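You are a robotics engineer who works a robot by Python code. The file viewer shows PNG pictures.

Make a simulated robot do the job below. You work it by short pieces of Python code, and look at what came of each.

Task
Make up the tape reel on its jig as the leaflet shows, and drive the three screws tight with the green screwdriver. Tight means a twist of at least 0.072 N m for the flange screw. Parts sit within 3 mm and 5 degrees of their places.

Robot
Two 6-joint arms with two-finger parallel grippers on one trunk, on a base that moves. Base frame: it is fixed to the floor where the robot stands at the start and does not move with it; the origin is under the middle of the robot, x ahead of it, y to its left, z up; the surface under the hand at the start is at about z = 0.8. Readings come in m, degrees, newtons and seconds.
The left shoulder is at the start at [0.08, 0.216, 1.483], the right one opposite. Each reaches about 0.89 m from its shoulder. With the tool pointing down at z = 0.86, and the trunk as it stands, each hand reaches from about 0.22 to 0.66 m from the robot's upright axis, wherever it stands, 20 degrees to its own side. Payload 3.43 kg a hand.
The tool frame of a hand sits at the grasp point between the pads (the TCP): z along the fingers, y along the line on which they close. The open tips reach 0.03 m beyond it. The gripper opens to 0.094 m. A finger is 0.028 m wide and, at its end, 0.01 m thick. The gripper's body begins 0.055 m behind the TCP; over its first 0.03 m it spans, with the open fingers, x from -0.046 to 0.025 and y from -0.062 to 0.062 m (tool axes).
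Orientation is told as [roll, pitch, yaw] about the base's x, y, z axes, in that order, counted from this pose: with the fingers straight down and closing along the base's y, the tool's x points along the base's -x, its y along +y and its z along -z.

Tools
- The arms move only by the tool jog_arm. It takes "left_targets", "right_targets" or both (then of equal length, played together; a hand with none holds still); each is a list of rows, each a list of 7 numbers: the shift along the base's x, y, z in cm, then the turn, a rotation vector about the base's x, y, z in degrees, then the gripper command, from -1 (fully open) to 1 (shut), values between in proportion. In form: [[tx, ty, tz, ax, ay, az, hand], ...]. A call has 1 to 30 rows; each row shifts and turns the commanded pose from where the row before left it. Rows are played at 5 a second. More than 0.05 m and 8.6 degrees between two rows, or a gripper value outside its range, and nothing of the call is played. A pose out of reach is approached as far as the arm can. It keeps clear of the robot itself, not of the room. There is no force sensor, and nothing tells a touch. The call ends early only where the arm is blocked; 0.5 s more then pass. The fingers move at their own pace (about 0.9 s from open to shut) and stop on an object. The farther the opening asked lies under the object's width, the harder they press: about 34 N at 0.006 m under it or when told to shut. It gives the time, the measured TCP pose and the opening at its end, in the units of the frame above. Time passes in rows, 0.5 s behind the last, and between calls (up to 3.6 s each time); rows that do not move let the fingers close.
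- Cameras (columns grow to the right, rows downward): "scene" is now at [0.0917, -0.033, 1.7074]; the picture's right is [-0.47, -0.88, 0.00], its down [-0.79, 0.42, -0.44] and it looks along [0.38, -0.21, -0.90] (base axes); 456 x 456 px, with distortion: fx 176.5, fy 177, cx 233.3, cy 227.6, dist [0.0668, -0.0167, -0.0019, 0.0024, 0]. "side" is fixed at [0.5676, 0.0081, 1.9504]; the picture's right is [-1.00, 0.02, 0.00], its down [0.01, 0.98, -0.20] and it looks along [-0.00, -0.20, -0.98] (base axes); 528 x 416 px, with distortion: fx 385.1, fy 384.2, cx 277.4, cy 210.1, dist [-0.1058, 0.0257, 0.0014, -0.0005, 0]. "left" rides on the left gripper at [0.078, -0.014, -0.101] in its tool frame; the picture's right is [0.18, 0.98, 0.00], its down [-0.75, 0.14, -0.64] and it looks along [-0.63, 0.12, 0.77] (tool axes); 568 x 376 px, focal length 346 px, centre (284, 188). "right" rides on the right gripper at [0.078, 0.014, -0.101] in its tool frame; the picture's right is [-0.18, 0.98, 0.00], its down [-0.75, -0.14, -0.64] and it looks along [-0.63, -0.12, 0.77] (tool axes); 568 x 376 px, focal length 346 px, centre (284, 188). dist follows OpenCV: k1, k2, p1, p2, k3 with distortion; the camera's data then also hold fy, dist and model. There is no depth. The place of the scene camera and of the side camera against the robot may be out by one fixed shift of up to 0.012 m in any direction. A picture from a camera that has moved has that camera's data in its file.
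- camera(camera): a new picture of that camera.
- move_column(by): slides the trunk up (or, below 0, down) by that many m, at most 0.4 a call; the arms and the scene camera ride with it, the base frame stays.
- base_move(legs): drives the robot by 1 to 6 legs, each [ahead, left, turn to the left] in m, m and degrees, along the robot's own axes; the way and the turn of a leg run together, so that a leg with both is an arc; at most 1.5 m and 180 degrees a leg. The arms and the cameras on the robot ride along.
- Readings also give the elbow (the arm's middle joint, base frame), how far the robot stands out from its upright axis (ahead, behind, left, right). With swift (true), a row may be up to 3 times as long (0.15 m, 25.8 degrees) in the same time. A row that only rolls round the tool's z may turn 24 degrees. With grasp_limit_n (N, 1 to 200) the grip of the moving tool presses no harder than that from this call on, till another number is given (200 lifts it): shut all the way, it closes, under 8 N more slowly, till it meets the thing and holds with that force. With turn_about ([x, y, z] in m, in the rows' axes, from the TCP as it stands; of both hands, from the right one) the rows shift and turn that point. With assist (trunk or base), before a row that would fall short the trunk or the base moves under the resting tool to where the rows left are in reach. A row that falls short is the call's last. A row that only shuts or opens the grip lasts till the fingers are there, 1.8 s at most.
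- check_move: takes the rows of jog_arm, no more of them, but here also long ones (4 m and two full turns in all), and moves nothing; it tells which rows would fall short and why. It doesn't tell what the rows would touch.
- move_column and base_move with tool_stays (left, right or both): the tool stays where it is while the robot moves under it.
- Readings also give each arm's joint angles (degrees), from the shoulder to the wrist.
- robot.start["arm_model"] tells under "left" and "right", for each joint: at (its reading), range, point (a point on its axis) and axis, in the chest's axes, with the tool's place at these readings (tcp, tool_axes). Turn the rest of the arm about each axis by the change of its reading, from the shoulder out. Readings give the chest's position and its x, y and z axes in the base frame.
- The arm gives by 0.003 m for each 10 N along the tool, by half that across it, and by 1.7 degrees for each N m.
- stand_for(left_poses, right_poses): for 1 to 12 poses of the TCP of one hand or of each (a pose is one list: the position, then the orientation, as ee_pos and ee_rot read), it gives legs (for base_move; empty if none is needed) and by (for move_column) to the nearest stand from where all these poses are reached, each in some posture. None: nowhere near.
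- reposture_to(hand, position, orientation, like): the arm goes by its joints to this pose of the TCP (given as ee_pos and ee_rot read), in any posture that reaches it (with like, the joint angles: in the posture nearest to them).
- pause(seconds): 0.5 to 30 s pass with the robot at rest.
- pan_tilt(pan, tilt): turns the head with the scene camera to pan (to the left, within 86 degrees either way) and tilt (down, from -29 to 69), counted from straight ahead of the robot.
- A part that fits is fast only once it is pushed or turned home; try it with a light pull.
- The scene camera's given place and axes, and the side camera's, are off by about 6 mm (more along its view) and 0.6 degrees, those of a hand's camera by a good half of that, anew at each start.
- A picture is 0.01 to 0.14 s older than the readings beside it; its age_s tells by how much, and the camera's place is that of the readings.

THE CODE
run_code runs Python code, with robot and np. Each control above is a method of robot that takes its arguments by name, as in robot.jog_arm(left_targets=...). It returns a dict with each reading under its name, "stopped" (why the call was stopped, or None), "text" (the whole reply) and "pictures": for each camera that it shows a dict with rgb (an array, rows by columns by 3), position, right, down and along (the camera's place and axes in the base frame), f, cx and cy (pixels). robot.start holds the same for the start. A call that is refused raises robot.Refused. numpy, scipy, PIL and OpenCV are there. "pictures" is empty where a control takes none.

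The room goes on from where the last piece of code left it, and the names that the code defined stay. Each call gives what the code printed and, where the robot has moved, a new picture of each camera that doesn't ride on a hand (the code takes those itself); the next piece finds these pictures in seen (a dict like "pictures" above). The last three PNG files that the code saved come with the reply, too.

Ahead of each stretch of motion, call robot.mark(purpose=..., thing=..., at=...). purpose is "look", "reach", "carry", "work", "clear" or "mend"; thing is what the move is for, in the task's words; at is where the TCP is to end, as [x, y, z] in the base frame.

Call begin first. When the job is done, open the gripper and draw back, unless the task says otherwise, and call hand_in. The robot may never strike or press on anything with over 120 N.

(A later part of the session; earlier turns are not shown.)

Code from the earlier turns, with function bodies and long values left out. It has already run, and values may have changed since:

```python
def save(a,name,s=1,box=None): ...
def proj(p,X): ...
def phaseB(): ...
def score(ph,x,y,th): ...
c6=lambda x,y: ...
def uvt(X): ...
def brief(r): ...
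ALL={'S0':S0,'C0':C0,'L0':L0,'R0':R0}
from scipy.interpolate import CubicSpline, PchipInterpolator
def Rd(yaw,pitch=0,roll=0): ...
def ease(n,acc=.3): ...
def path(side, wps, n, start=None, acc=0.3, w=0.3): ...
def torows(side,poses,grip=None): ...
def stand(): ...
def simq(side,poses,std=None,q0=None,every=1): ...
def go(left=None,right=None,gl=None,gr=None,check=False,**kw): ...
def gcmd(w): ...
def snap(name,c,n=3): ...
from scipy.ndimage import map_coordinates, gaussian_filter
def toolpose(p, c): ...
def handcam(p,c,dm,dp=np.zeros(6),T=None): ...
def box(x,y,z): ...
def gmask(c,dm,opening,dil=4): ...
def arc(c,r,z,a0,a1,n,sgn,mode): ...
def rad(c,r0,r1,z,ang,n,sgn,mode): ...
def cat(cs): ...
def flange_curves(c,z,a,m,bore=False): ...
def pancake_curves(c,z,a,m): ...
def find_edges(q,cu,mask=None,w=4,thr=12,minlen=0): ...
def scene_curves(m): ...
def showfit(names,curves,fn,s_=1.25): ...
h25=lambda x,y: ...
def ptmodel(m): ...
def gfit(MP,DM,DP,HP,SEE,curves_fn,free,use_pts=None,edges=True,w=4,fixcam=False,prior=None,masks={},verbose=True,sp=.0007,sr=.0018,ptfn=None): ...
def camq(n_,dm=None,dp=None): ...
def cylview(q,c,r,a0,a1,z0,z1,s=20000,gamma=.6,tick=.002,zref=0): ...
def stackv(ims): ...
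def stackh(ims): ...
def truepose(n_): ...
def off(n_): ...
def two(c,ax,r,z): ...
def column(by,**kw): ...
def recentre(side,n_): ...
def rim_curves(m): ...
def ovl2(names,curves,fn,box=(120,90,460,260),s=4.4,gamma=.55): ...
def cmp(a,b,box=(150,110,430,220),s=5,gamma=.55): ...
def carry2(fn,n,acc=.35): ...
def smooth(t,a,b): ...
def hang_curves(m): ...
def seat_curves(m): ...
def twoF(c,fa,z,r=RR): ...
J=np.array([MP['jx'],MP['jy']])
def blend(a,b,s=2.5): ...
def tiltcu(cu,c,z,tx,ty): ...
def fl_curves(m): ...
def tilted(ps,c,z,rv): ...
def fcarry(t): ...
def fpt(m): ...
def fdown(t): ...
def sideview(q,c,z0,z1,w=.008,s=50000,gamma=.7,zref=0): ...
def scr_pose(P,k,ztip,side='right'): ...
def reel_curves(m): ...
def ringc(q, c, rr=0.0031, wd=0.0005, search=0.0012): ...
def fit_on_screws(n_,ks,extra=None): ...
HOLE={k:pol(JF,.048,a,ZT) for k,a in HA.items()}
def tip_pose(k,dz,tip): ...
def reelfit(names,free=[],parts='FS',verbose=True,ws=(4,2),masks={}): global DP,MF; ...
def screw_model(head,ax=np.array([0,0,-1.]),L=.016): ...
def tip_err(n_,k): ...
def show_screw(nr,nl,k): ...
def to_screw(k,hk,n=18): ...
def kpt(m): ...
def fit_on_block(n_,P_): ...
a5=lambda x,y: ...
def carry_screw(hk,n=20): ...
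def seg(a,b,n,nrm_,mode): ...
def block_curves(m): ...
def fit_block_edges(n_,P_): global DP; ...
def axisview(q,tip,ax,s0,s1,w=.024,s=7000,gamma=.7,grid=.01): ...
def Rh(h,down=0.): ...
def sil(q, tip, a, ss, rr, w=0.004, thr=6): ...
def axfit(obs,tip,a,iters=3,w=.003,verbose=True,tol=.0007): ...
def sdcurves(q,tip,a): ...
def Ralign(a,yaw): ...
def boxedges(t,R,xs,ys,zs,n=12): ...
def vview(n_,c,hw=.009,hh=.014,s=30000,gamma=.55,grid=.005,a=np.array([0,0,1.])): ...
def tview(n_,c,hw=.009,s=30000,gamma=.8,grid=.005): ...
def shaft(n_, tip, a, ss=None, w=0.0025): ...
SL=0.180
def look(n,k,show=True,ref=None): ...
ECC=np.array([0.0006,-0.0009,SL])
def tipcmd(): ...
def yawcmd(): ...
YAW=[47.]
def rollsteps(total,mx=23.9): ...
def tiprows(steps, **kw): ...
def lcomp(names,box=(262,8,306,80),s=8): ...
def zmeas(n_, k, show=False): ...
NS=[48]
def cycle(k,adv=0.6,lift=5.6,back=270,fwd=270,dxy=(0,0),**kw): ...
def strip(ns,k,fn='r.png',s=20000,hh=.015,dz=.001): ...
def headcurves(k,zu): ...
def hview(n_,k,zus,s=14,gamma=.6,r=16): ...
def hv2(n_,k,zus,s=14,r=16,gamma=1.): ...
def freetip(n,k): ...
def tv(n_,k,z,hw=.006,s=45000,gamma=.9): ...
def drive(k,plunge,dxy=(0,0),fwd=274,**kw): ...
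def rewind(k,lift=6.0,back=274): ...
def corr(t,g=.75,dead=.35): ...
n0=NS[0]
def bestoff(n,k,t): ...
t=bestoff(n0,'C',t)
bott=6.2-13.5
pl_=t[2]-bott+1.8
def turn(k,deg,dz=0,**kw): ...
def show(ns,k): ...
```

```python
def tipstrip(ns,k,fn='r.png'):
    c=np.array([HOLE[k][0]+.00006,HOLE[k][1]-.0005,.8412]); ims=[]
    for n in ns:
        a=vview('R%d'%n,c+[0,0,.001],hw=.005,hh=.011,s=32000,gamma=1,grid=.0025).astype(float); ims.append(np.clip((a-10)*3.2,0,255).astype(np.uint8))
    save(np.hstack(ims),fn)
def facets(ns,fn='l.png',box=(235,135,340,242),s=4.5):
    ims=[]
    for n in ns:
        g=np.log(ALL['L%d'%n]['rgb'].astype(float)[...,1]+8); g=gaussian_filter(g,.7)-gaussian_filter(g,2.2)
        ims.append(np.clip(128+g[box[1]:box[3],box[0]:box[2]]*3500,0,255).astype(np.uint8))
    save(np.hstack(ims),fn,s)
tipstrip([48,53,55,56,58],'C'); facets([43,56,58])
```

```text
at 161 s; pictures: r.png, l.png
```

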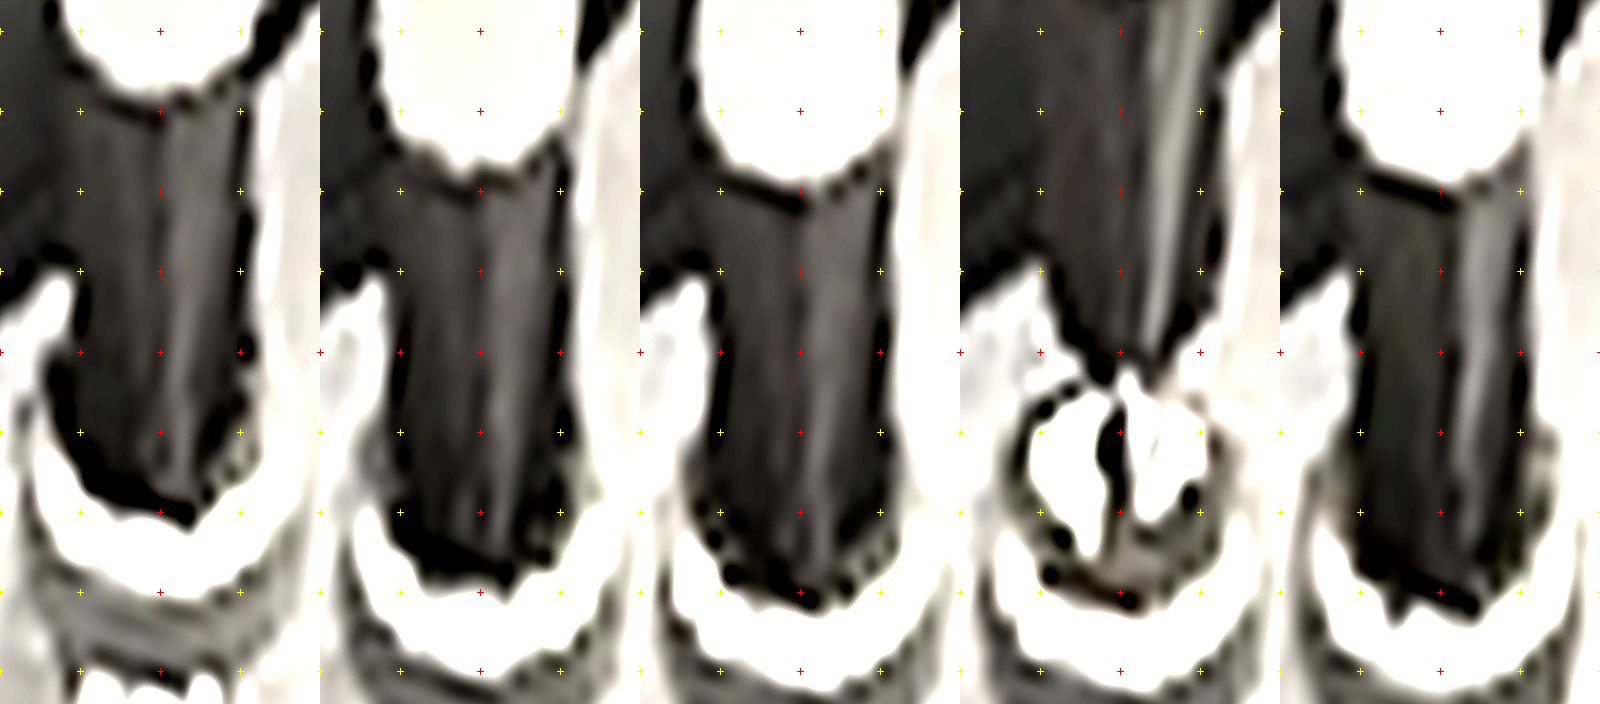

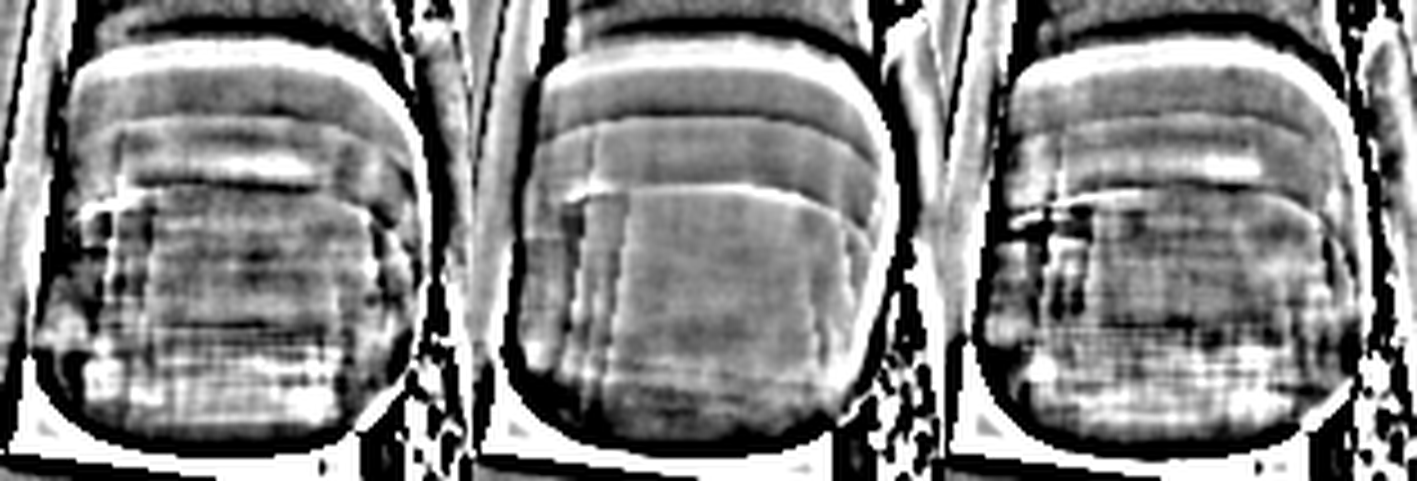

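```python
r=tiprows([(0,0,0,-5)]*3); NS[0]+=1; look(NS[0],'C',show=False); print('chrome',zmeas('R%d'%NS[0],'C'))
tipstrip([55,57,58,NS[0]],'C'); lcomp(['L%d'%n for n in (43,58,NS[0])],box=(225,8,345,250),s=3.6); strip([57,58,NS[0]],'C','f.png')
```

```text
t 161.6 stopped None
  left [0.5108, -0.2974, 1.0132] [0.0, 0.0, -57.2] open 0.031 [-37.3, 28.2, 0.0, 71.5, 0.0, -99.8, 4.3]  read-cmd mm [0.9 1.  0.6] deg [-0.  -0.   0.8]
  right [0.4706, -0.3376, 0.887] [-0.3, 75.1, -133.3] open 0.0937 [20.9, 14.7, 0.0, 37.8, 76.7, -82.8, 53.1]  read-cmd mm [ 2.5  0.6 -1.5] deg [ 0.13 -0.01 -0.01]
  base [0.1011, 0.0029, -24.4] chest [0.1004, -0.0003, 1.5025]
L off [0.96 0.84 1.01] [0.01 0.11 0.87] axis at tip - screw mm [ 0.44  0.19 -7.59]
  R59 shaft lateral -0.0 0.19 20 [ 0.79 -0.61  0.  ]
  L59 shaft lateral -0.22 0.07 22 [-0.74 -0.68  0.  ]
chrome 6.242251079221514
at 162 s; pictures: scene, side, r.png, l.png, f.png
```

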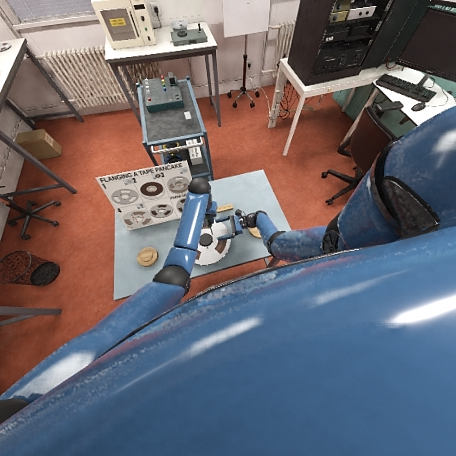

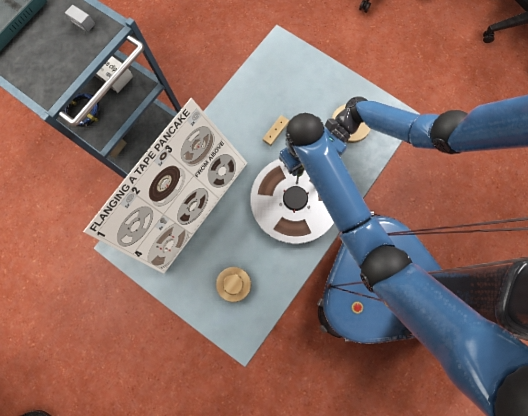

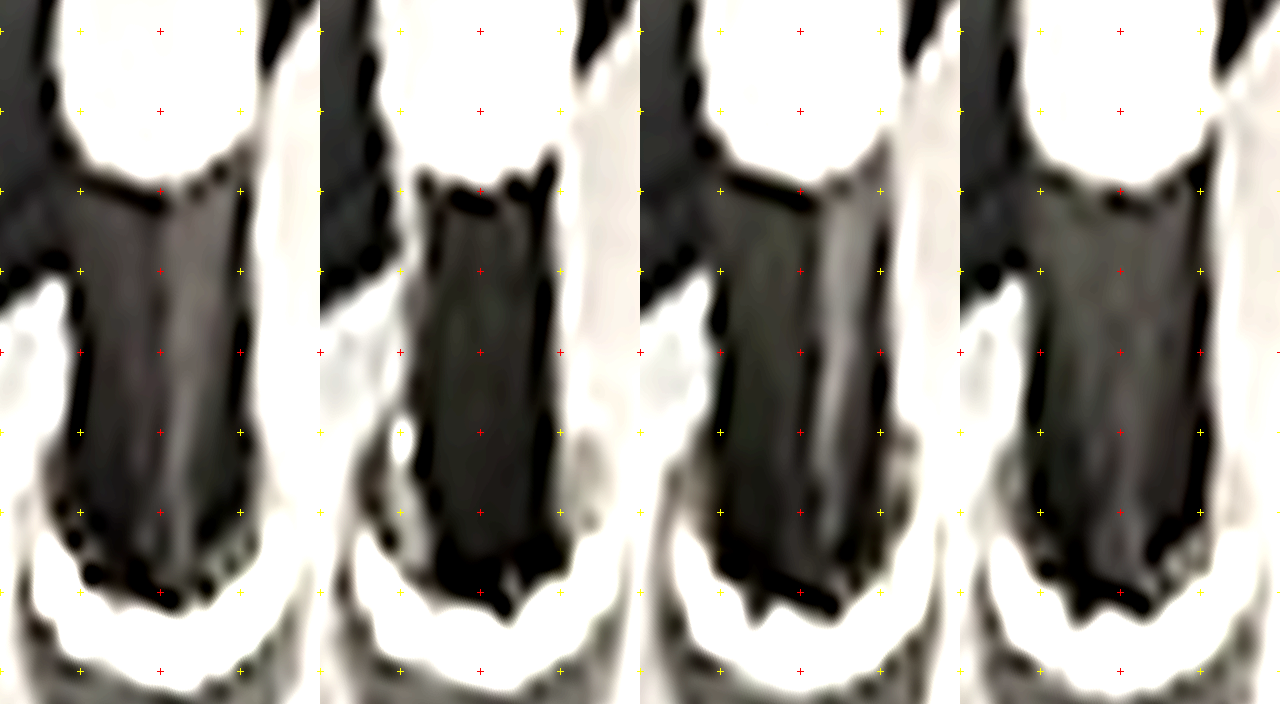

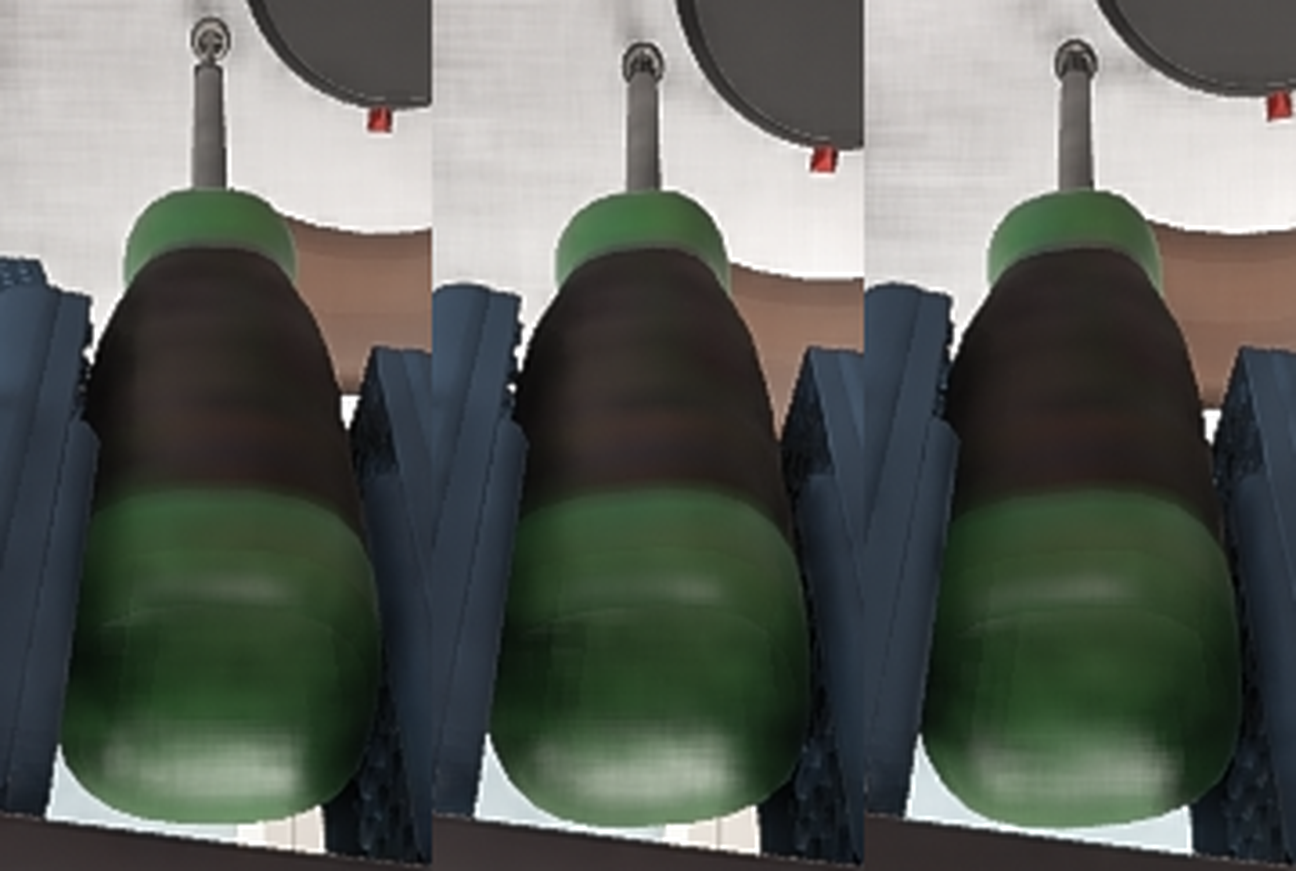

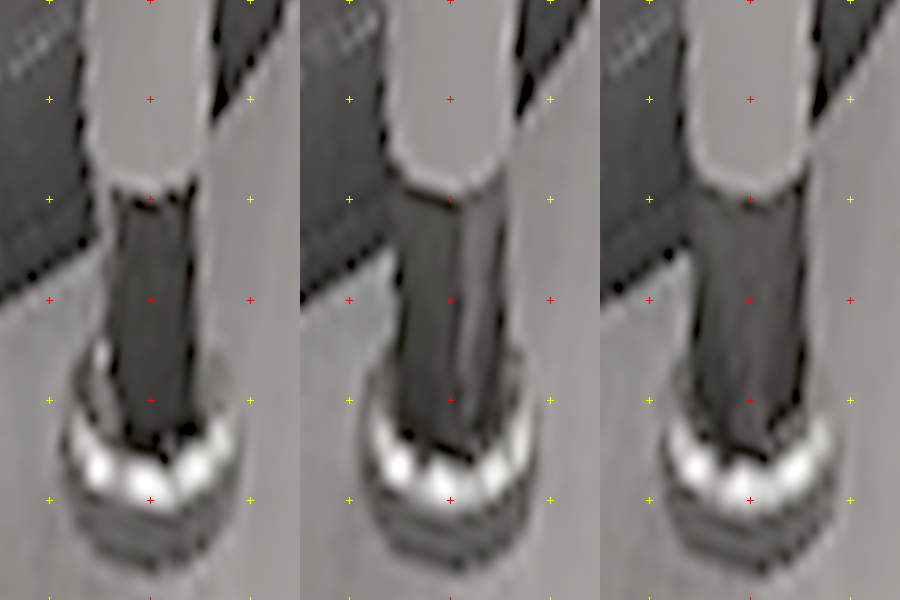

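```python
def scr(k): return np.array([HOLE[k][0]+.00006,HOLE[k][1]-.0005,.8412])
print(tipcmd(),YAW)
TOFF=np.array([0.0012,0.0008,-0.0008])   # true tip minus commanded tip
def transit(k,yaw,ztip=0.8450,n=15,ease_off=4.):
    t0=tipcmd(); y0=YAW[0]; t1=scr(k)*[1,1,0]+[0,0,ztip]-TOFF
    P=[(t0,y0+ease_off),(t0+[0,0,.004],y0+ease_off),(t0+[0,0,.010],y0+ease_off)]
    u=np.clip(ease(n,.25),0,1); u2=np.clip(ease(n,.15),0,1); z0=t0[2]+.010
    zz=PchipInterpolator([0,.2,.5,.75,1],[z0,.8535,.856,.8545,t1[2]])(np.arange(1,n+1)/n)
    P+=[(np.r_[(t0+(t1-t0)*a)[:2],z],y0+ease_off+(yaw-y0-ease_off)*b) for a,b,z in zip(u,u2,zz)]
    return [(t-Rd(y)@ECC,Rd(y)) for t,y in P],P
pl,P=transit('B',41.,n=14)
print(np.round([np.r_[t,y,np.hypot(*(t[:2]-J[:2]))] for t,y in P],4)); print(simq('left',pl,every=4).round(1))
assert max(abs(P[i+1][1]-P[i][1]) for i in range(len(P)-1))<8.5
robot.mark(purpose='reach',thing='flange screw',at=[float(v) for v in pl[-1][0]])
r=go(left=pl,gl=1.0,grasp_limit_n=15); YAW[0]=41.
NS[0]+=1; n=NS[0]; look(n,'B',show=False); t=freetip(n,'B')
strip([n],'B',dz=.006,s=28000); save(ALL['L%d'%n]['rgb'],'l.png',2); save(ALL['R%d'%n]['rgb'],'f.png',5,(140,60,340,190))
```

```text
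[ 0.5088 -0.2983  0.8326] [np.float64(-57.99999999999997)]
[[  0.5088  -0.2983   0.8326 -54.       0.0488]
 [  0.5088  -0.2983   0.8366 -54.       0.0488]
 [  0.5088  -0.2983   0.8426 -54.       0.0488]
 [  0.5081  -0.2969   0.8477 -51.2306   0.0474]
 [  0.5063  -0.2927   0.8517 -44.4011   0.0437]
 [  0.5038  -0.2868   0.8537 -36.8209   0.0386]
 [  0.5009  -0.2802   0.8547 -29.2407   0.0335]
 [  0.498   -0.2735   0.8554 -21.6604   0.0293]
 [  0.4951  -0.2669   0.8558 -14.0802   0.0264]
 [  0.4922  -0.2603   0.856   -6.5      0.0254]
 [  0.4893  -0.2537   0.8559   1.0802   0.0264]
 [  0.4865  -0.2471   0.8554   8.6604   0.0291]
 [  0.4836  -0.2405   0.8549  16.2407   0.0333]
 [  0.4807  -0.2338   0.854   23.8209   0.0383]
 [  0.4781  -0.2279   0.852   31.4011   0.0434]
 [  0.4763  -0.2237   0.8492  38.2306   0.0471]
 [  0.4757  -0.2223   0.8458  41.       0.0485]]
[[ -37.4   28.3    0.    71.3    0.   -99.6    7.8    0.    15.4]
 [ -37.3   27.5    0.    76.1    0.  -103.6   17.3    0.    11.4]
 [ -37.    22.8    0.    84.3    0.  -107.1   47.4    0.     7.9]
 [ -36.8   18.1    0.    91.2    0.  -109.3   77.4    0.     5.7]
 [ -36.6   14.7    0.    94.5    0.  -109.2  102.     0.     5.8]
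 [ -36.6   14.7    0.    94.5    0.  -109.2  102.     0.     5.8]]
t 165.4 stopped None
  left [0.4761, -0.2201, 1.0256] [-0.2, 0.1, 41.1] open 0.0309 [-36.5, 14.5, 0.0, 94.8, 0.0, -109.1, 102.0]  read-cmd mm [ 0.6  1.1 -0.2] deg [-0.22 -0.06  0.1 ]
  right [0.4706, -0.3376, 0.887] [-0.3, 75.1, -133.3] open 0.0937 [20.9, 14.7, 0.0, 37.8, 76.7, -82.8, 53.0]  read-cmd mm [ 2.5  0.6 -1.5] deg [ 0.13 -0.01 -0.01]
  base [0.1011, 0.0029, -24.4] chest [0.1004, -0.0002, 1.5025]
L off [ 0.78  0.94 -0.05] [-0.15 -0.07  0.32] axis at tip - screw mm [-0.33  0.74  4.55]
  R60 shaft lateral -0.51 0.08 22 [ 0.97 -0.25  0.  ]
  L60 shaft lateral -0.35 0.09 22 [ 0.77 -0.63  0.  ]
free tip - screw (mm) [-0.19 -0.34  4.55] lateral -0.10 depth -0.37 chrome 19.79 chrome-z 15.23
at 165 s; pictures: scene, side, r.png, l.png, f.png
```

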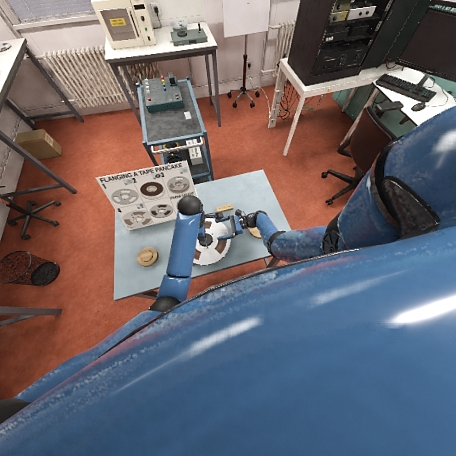

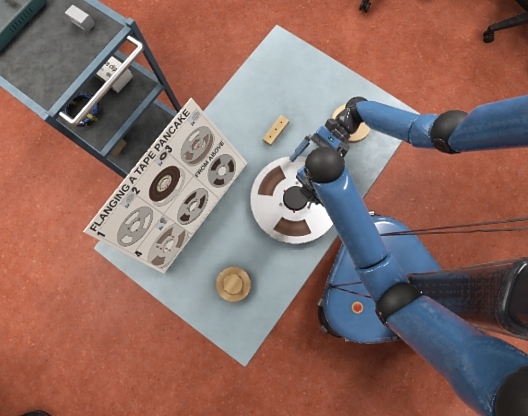

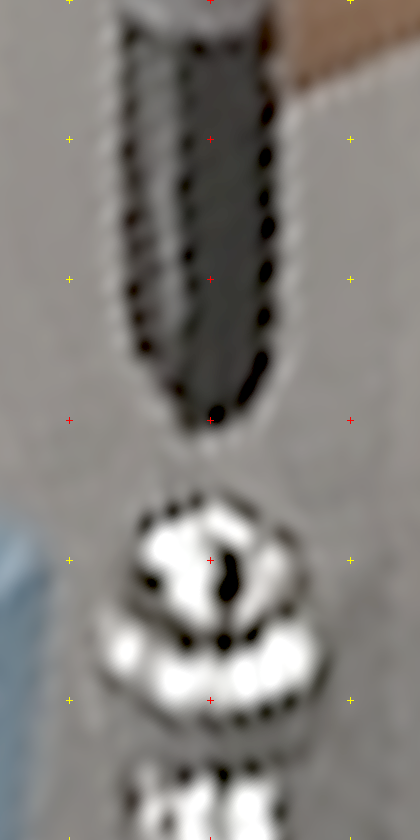

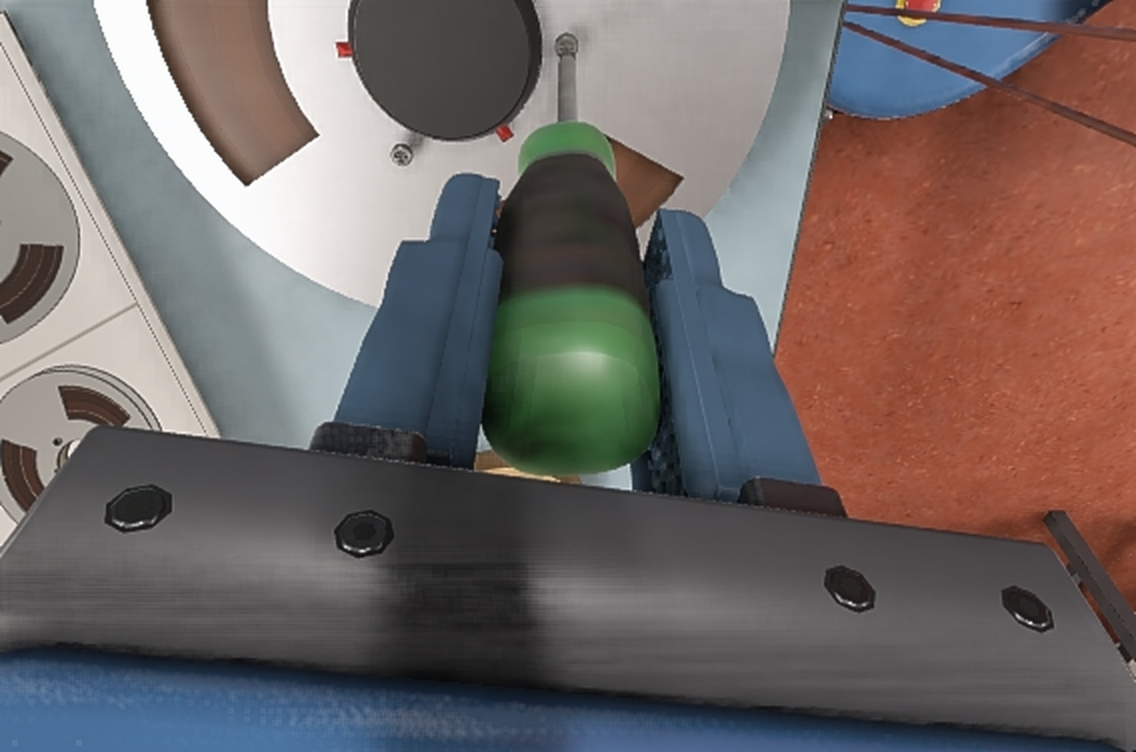

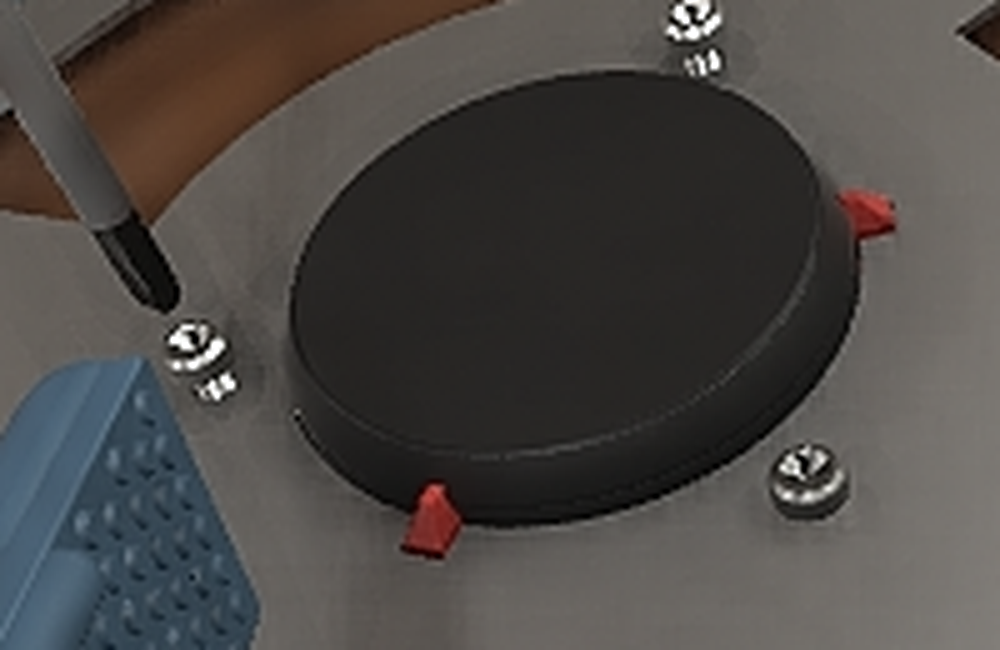

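```python
t=bestoff(60,'B',t); print(t.round(2))
robot.mark(purpose='work',thing='flange screw',at=[0.4769,-0.2215,0.838+SL])
pl_=t[2]+3.1+1.2
r,z=drive('B',pl_,corr(t,.9,.2),fwd=266)
def ringz(n,k,z0,w=1.6):
    c=scr(k); q=camq('R%d'%n); e=np.cross([0,0,1.],q['position']-c); e/=np.linalg.norm(e)
    zz=np.arange(-14,4,.05); pr=0
    for o in np.linspace(-.0022,.0022,15):
        uv=proj(q,c+e*o+(zz[:,None]/1000+o*o/.009*.9)*[0,0,1.])-.5; pr=pr+map_coordinates(q['rgb'].astype(float).mean(2),[uv[:,1],uv[:,0]],order=3)/15
    m=np.abs(zz-z0)<w; i=np.argmax(pr*m); wt=np.clip(pr-(pr[i]+np.percentile(pr,20))/2,0,None)*(np.abs(zz-zz[i])<1.4)
    return float((zz*wt).sum()/wt.sum())
print('C ring',[round(ringz(n,'C',z0),2) for n,z0 in((44,-4.4),(47,-5),(48,-5.4),(49,-6),(50,-6.6),(52,-7.2),(54,-7.7),(56,-8.2),(57,-8.3),(58,-8.3),(59,-8.3),(60,-8.3))])
print('B ring',[round(ringz(n,'B',-3),2) for n in(44,59,60,61)],'A ring',[round(ringz(n,'A',-2.3),2) for n in(60,61)])
strip([60,61],'B',dz=.003); lcomp(['L60','L61'])
```

```text
[-0.49 -0.26  4.55]
t 168.8 stopped None
  left [0.4776, -0.2229, 1.0169] [-0.1, -0.2, 134.7] open 0.0309 [-36.5, 14.9, 0.0, 92.6, 0.0, -107.8, -164.4]  read-cmd mm [ 2.6 -0.6 -0. ] deg [ 0.21  0.07 -0.3 ]
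  right [0.4707, -0.3374, 0.8871] [-0.3, 75.1, -133.3] open 0.0937 [20.9, 14.7, 0.0, 37.8, 76.7, -82.8, 53.1]  read-cmd mm [ 2.6  0.8 -1.4] deg [ 0.13 -0.01 -0.01]
  base [0.1011, 0.0029, -24.4] chest [0.1006, 0.0, 1.5025]
L off [ 1.77 -0.47 -0.3 ] [ 0.36  0.16 -0.07] axis at tip - screw mm [-0.56 -0.11 -4.55]
  R61 shaft lateral 0.1 0.16 22 [ 0.97 -0.25  0.  ]
  L61 shaft lateral -0.18 0.06 22 [ 0.58  0.81 -0.  ]
  chrome 10.56
C ring [-4.23, -4.72, -5.37, -6.07, -6.61, -7.15, -7.63, -8.26, -8.22, -8.37, -8.39, -8.4]
B ring [-3.32, -3.39, -3.38, -3.96] A ring [-3.07, -3.14]
at 169 s; pictures: scene, side, r.png, l.png
```

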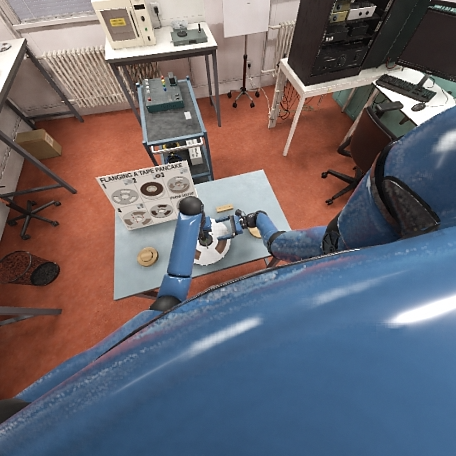

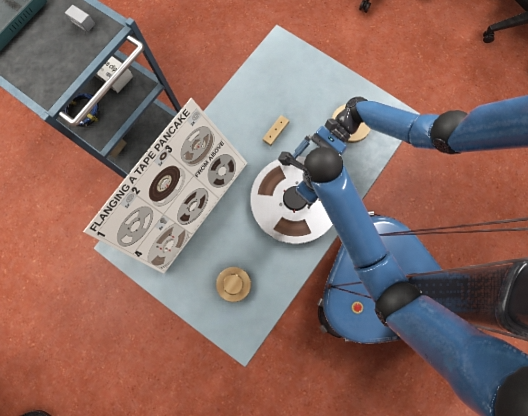

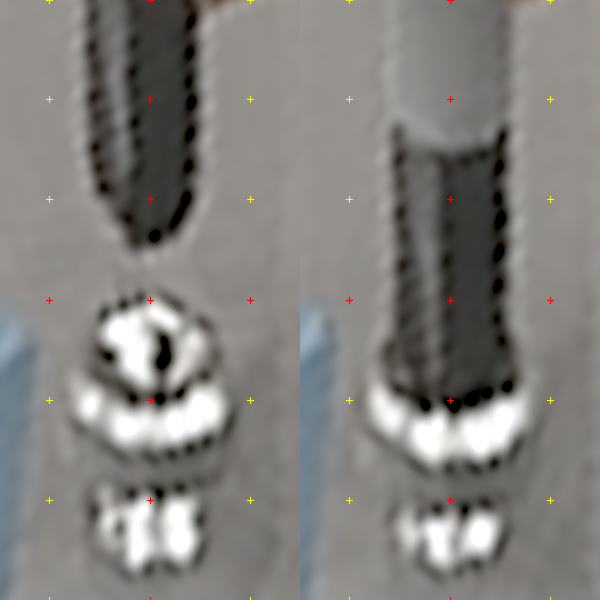

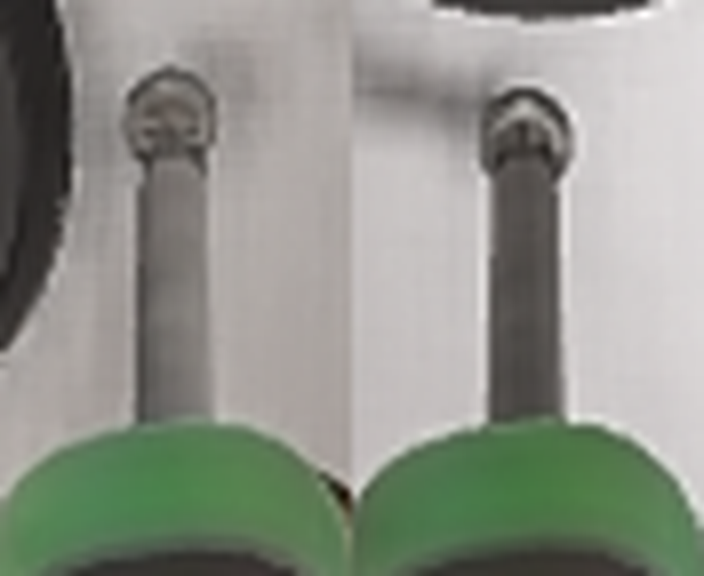

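```python
RING={'B':[-3.38,-3.96]}
def fullcycle(k,plunge,dxy,lift=6.0,fwd=274,back=274,**kw):
    st=[(dxy[0],dxy[1],-plunge*.3,0),(0,0,-plunge*.4,0),(0,0,-plunge*.3,0)]+[(0,0,0,d) for d in rollsteps(-fwd,24)]+[(0,0,lift*.62,0),(0,0,lift*.38,0)]+[(0,0,0,d) for d in rollsteps(back,24)]
    r=tiprows(st,**kw); NS[0]+=1; look(NS[0],k,show=False); return r,freetip(NS[0],k)
def rollsteps(total,mx=23.95):
    mx=23.95; T=abs(total); n=int(np.ceil(T/mx+.5)); rest=T-(n-2)*mx
    if n<3: return [total/n]*n
    if rest>=0.9*mx: w=[rest*.47]+[mx]*(n-2)+[rest*.53]
    else:
        w=np.ones(n); w[0]=.55; w[-1]=.65; w*=T/w.sum()
    assert max(w)<=mx+1e-9 and abs(sum(w)-T)<1e-6
    return [float(np.sign(total)*x) for x in w]
print(np.round(rollsteps(274),1),np.round(rollsteps(266),1),np.round(rollsteps(49),1))
def runcycles(k,t,upto,extra=0.):
    while len(RING[k])-1<upto:
        t=bestoff(NS[0],k,t); print('>> stroke',len(RING[k]),'tip',t.round(2))
        if np.linalg.norm(t[:2])>2.2: print('tip far off'); return t
        r,t=fullcycle(k,6.6+extra,corr(t)); extra=0
        z=ringz(NS[0],k,RING[k][-1]-.5); RING[k].append(round(z,2)); print('   ring',RING[k])
        if r['stopped'] or not .35<RING[k][-2]-z<.85: print('odd advance'); return t
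    return t
t=rewind('B'); n0=NS[0]
t=runcycles('B',t,6,extra=.3)
strip(range(n0,NS[0]+1),'B',s=16000); lcomp(['L%d'%n for n in range(n0,NS[0]+1)],s=5)
```

```text
[16.2 24.  24.  24.  24.  24.  24.  24.  24.  24.  24.  18.3] [12.5 24.  24.  24.  24.  24.  24.  24.  24.  24.  24.  14. ] [11.8 24.  13.3]
t 172.1 stopped None
  left [0.4776, -0.2217, 1.0237] [0.2, 0.0, 48.9] open 0.0309 [-36.5, 14.8, 0.0, 94.0, 0.1, -108.9, 109.9]  read-cmd mm [ 1.8 -0.7  0.8] deg [ 0.13  0.15 -0.1 ]
  right [0.4707, -0.3376, 0.8869] [-0.4, 75.0, -133.3] open 0.0937 [20.9, 14.7, 0.0, 37.8, 76.7, -82.8, 53.0]  read-cmd mm [ 2.6  0.6 -1.6] deg [0.07 0.08 0.09]
  base [0.1011, 0.0029, -24.4] chest [0.1005, -0.0004, 1.5025]
L off [ 0.82 -0.72  0.36] [0.11 0.16 0.13] axis at tip - screw mm [-0.73  0.09  2.11]
  R62 shaft lateral 0.03 0.13 22 [ 0.97 -0.25  0.  ]
  L62 shaft lateral 0.31 0.05 22 [ 0.86 -0.5   0.  ]
free tip - screw (mm) [-0.44 -0.96  2.1 ] lateral -0.19 depth -1.04 chrome 16.78 chrome-z 14.68
>> stroke 2 tip [-0.13 -1.04  2.1 ]
t 178.2 stopped None
  left [0.4789, -0.22, 1.0217] [0.1, 0.1, 49.1] open 0.0308 [-36.2, 14.6, 0.0, 94.0, 0.1, -108.7, 109.7]  read-cmd mm [ 3.   0.2 -0.3] deg [-0.01  0.14  0.1 ]
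  right [0.4706, -0.3374, 0.887] [-0.4, 75.1, -133.1] open 0.0937 [20.9, 14.7, 0.0, 37.8, 76.7, -82.8, 53.0]  read-cmd mm [ 2.5  0.8 -1.5] deg [0.14 0.01 0.29]
  base [0.1011, 0.0029, -24.4] chest [0.1004, -0.0001, 1.5025]
L off [2.01 0.6  0.  ] [0.09 0.25 0.15] axis at tip - screw mm [0.27 2.14 0.85]
  R63 shaft lateral -0.22 0.11 21 [ 0.97 -0.25  0.  ]
  L63 shaft lateral -0.28 0.15 22 [ 0.87 -0.5   0.  ]
free tip - screw (mm) [0.56 1.09 0.85] lateral 0.27 depth 1.20 chrome 17.02 chrome-z 16.17
   ring [-3.38, -3.96, -4.57]
>> stroke 3 tip [0.18 1.19 0.85]
t 184.5 stopped None
  left [0.4779, -0.2202, 1.0208] [0.2, 0.2, 49.3] open 0.0308 [-36.2, 14.5, 0.0, 93.9, 0.3, -108.5, 110.0]  read-cmd mm [ 2.1  0.9 -0.6] deg [-0.02  0.28  0.3 ]
  right [0.4707, -0.3375, 0.887] [-0.4, 75.1, -133.1] open 0.0937 [20.9, 14.7, 0.0, 37.8, 76.7, -82.8, 53.0]  read-cmd mm [ 2.6  0.7 -1.5] deg [0.14 0.01 0.29]
  base [0.1011, 0.0029, -24.4] chest [0.1005, -0.0001, 1.5025]
L off [ 1.77  1.23 -0.42] [-0.07  0.36  0.3 ] axis at tip - screw mm [-0.43  1.36 -0.17]
  R64 shaft lateral -0.81 0.11 22 [ 0.97 -0.25  0.  ]
  L64 shaft lateral -0.6 0.1 22 [ 0.87 -0.5   0.  ]
free tip - screw (mm) [-0.14  0.32 -0.17] lateral -0.22 depth 0.27 chrome 15.34 chrome-z 15.51
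   ring [-3.38, -3.96, -4.57, -5.23]
>> stroke 4 tip [-0.62  0.44 -0.17]
t 190.7 stopped None
  left [0.4783, -0.2216, 1.0203] [0.2, 0.0, 49.0] open 0.0309 [-36.3, 14.8, 0.0, 93.5, 0.2, -108.5, 109.6]  read-cmd mm [ 2.1 -0.2 -0.5] deg [0.13 0.15 0.  ]
  right [0.4705, -0.3375, 0.8871] [-0.4, 75.1, -133.1] open 0.0937 [20.9, 14.7, 0.0, 37.8, 76.7, -82.8, 53.0]  read-cmd mm [ 2.4  0.7 -1.4] deg [0.14 0.01 0.29]
  base [0.1011, 0.0029, -24.4] chest [0.1003, -0.0002, 1.5025]
L off [1.42 0.74 0.09] [0.06 0.27 0.07] axis at tip - screw mm [-0.03  0.97 -0.26]
  R65 shaft lateral 0.41 0.14 22 [ 0.97 -0.25  0.  ]
  L65 shaft lateral 0.28 0.03 22 [ 0.87 -0.5   0.  ]
free tip - screw (mm) [ 0.26 -0.08 -0.26] lateral 0.27 depth -0.01 chrome 15.25 chrome-z 15.51
   ring [-3.38, -3.96, -4.57, -5.23, -5.73]
>> stroke 5 tip [ 0.49 -0.14 -0.26]
t 196.8 stopped None
  left [0.4758, -0.2213, 1.0209] [0.1, 0.1, 49.0] open 0.0309 [-36.6, 14.5, 0.0, 93.6, 0.1, -108.3, 110.0]  read-cmd mm [-0.1  0.   0.7] deg [-0.01  0.14 -0.  ]
  right [0.4707, -0.3376, 0.8869] [-0.3, 75.1, -133.3] open 0.0937 [20.9, 14.7, 0.0, 37.8, 76.7, -82.8, 53.0]  read-cmd mm [ 2.6  0.6 -1.6] deg [ 0.13 -0.01 -0.01]
  base [0.1011, 0.0029, -24.4] chest [0.1005, -0.0004, 1.5025]
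L off [-0.22  0.35 -0.58] [0.03 0.19 0.09] axis at tip - screw mm [-1.81  0.59 -1.53]
  R66 shaft lateral -1.44 0.13 22 [ 0.97 -0.25  0.  ]
  L66 shaft lateral -1.19 0.04 22 [ 0.86 -0.52  0.  ]
free tip - screw (mm) [-1.52 -0.46 -1.54] lateral -1.36 depth -0.82 chrome 13.49 chrome-z 15.02
   ring [-3.38, -3.96, -4.57, -5.23, -5.73, -6.45]
>> stroke 6 tip [-1.5  -0.46 -1.54]
t 203.2 stopped None
  left [0.4785, -0.221, 1.0193] [0.0, 0.2, 48.9] open 0.0309 [-36.2, 14.5, 0.0, 93.6, 0.2, -108.1, 109.6]  read-cmd mm [ 1.5 -0.  -0.3] deg [-0.15  0.13 -0.1 ]
  right [0.4704, -0.3373, 0.8872] [-0.3, 75.1, -133.2] open 0.0937 [20.9, 14.7, 0.0, 37.8, 76.7, -82.8, 53.0]  read-cmd mm [ 2.3  0.9 -1.3] deg [ 0.13 -0.01  0.09]
  base [0.1011, 0.0029, -24.4] chest [0.1001, 0.0002, 1.5025]
L off [0.4  1.08 0.  ] [-0.12  0.17  0.08] axis at tip - screw mm [ 0.02  1.18 -1.55]
  R67 shaft lateral 0.15 0.2 21 [ 0.97 -0.25  0.  ]
  L67 shaft lateral 0.04 0.06 22 [ 0.86 -0.51  0.  ]
free tip - screw (mm) [ 0.31  0.14 -1.55] lateral 0.26 depth 0.21 chrome 14.05 chrome-z 15.59
   ring [-3.38, -3.96, -4.57, -5.23, -5.73, -6.45, -7.02]
at 203 s; pictures: scene, side, r.png, l.png
```

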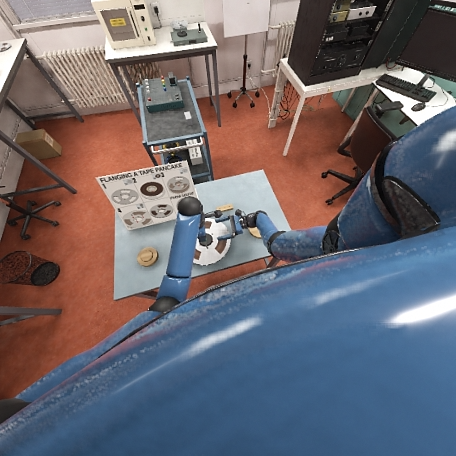

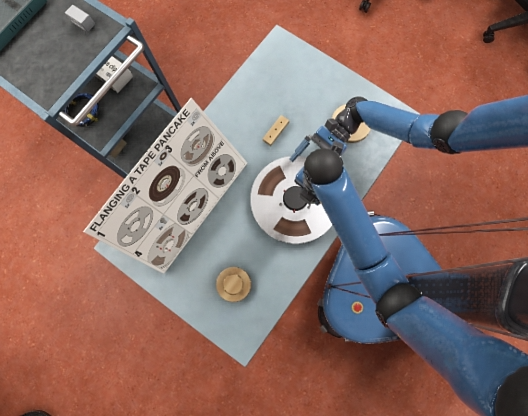

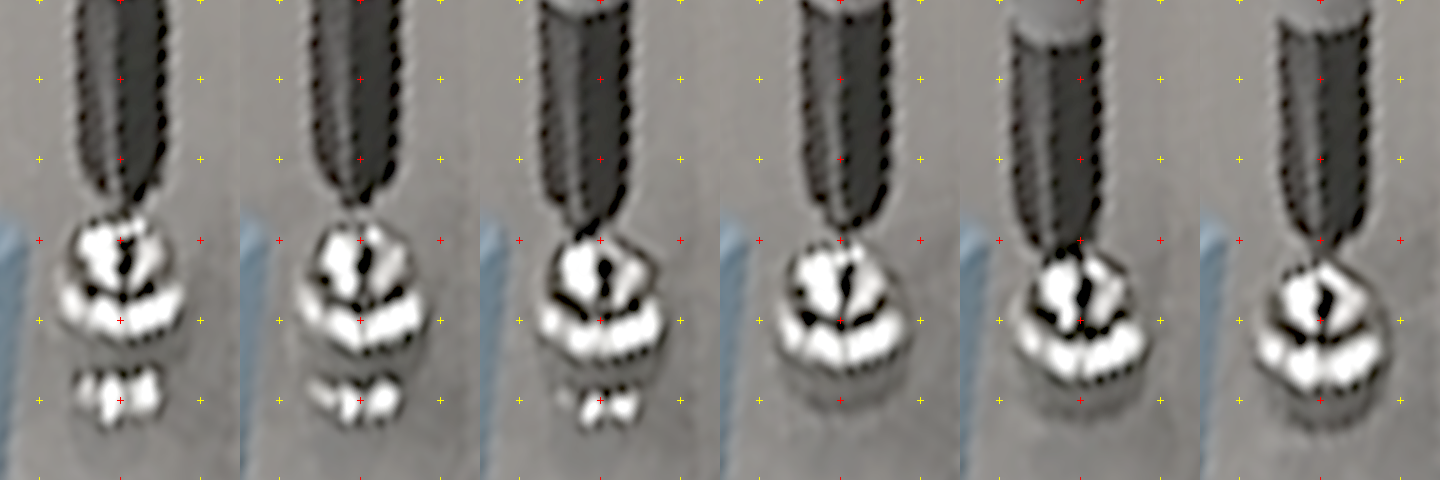

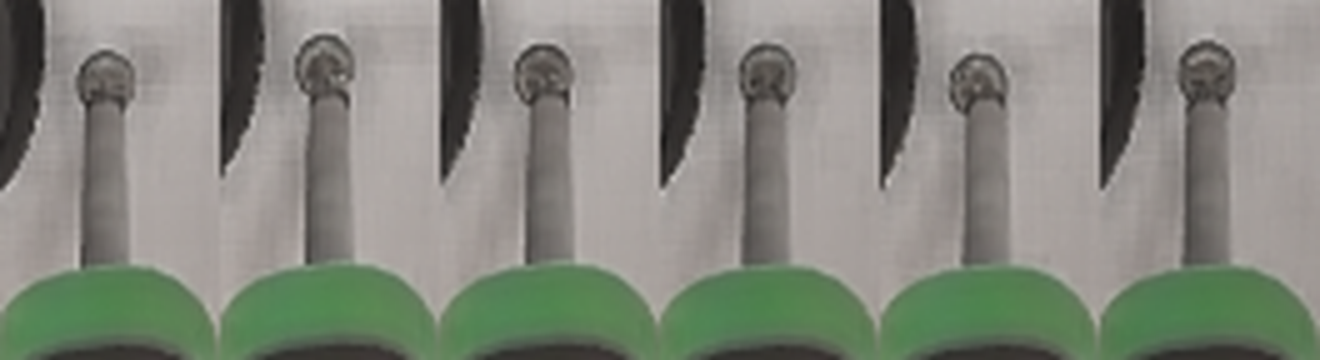

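```python
t=bestoff(NS[0],'B',t); print(t.round(2))
r,z=drive('B',6.6,corr(t),grasp_limit_n=10)
RING['B'].append(round(ringz(NS[0],'B',-7.5),2)); print(RING, z-RING['B'][-1])
strip([61,67,NS[0]],'B'); lcomp(['L%d'%n for n in (61,67,NS[0])],box=(225,8,345,250),s=3.6)
```

```text
[ 0.3   0.14 -1.55]
t 207.3 stopped None
  left [0.4773, -0.2216, 1.0144] [-0.1, 0.0, 135.2] open 0.0308 [-36.6, 14.4, 0.0, 92.5, -0.1, -106.9, -163.9]  read-cmd mm [1.1 0.7 1.4] deg [ 0.07 -0.07  0.2 ]
  right [0.4702, -0.3363, 0.8867] [-0.2, 75.1, -133.1] open 0.0937 [20.9, 14.7, 0.0, 37.7, 76.7, -82.8, 53.0]  read-cmd mm [ 2.1  1.9 -1.8] deg [ 0.11 -0.03  0.09]
  base [0.1011, 0.0029, -24.4] chest [0.1018, 0.001, 1.5032]
L off [-0.11  0.28  0.11] [ 0.07 -0.02  0.37] axis at tip - screw mm [-0.67 -0.28 -8.04]
  R68 shaft lateral -0.17 0.21 20 [ 0.97 -0.25  0.  ]
  L68 shaft lateral -0.23 0.08 22 [ 0.57  0.82 -0.  ]
  chrome 6.97
{'B': [-3.38, -3.96, -4.57, -5.23, -5.73, -6.45, -7.02, -7.38]} 14.351494606958006
at 207 s; pictures: scene, side, r.png, l.png
```

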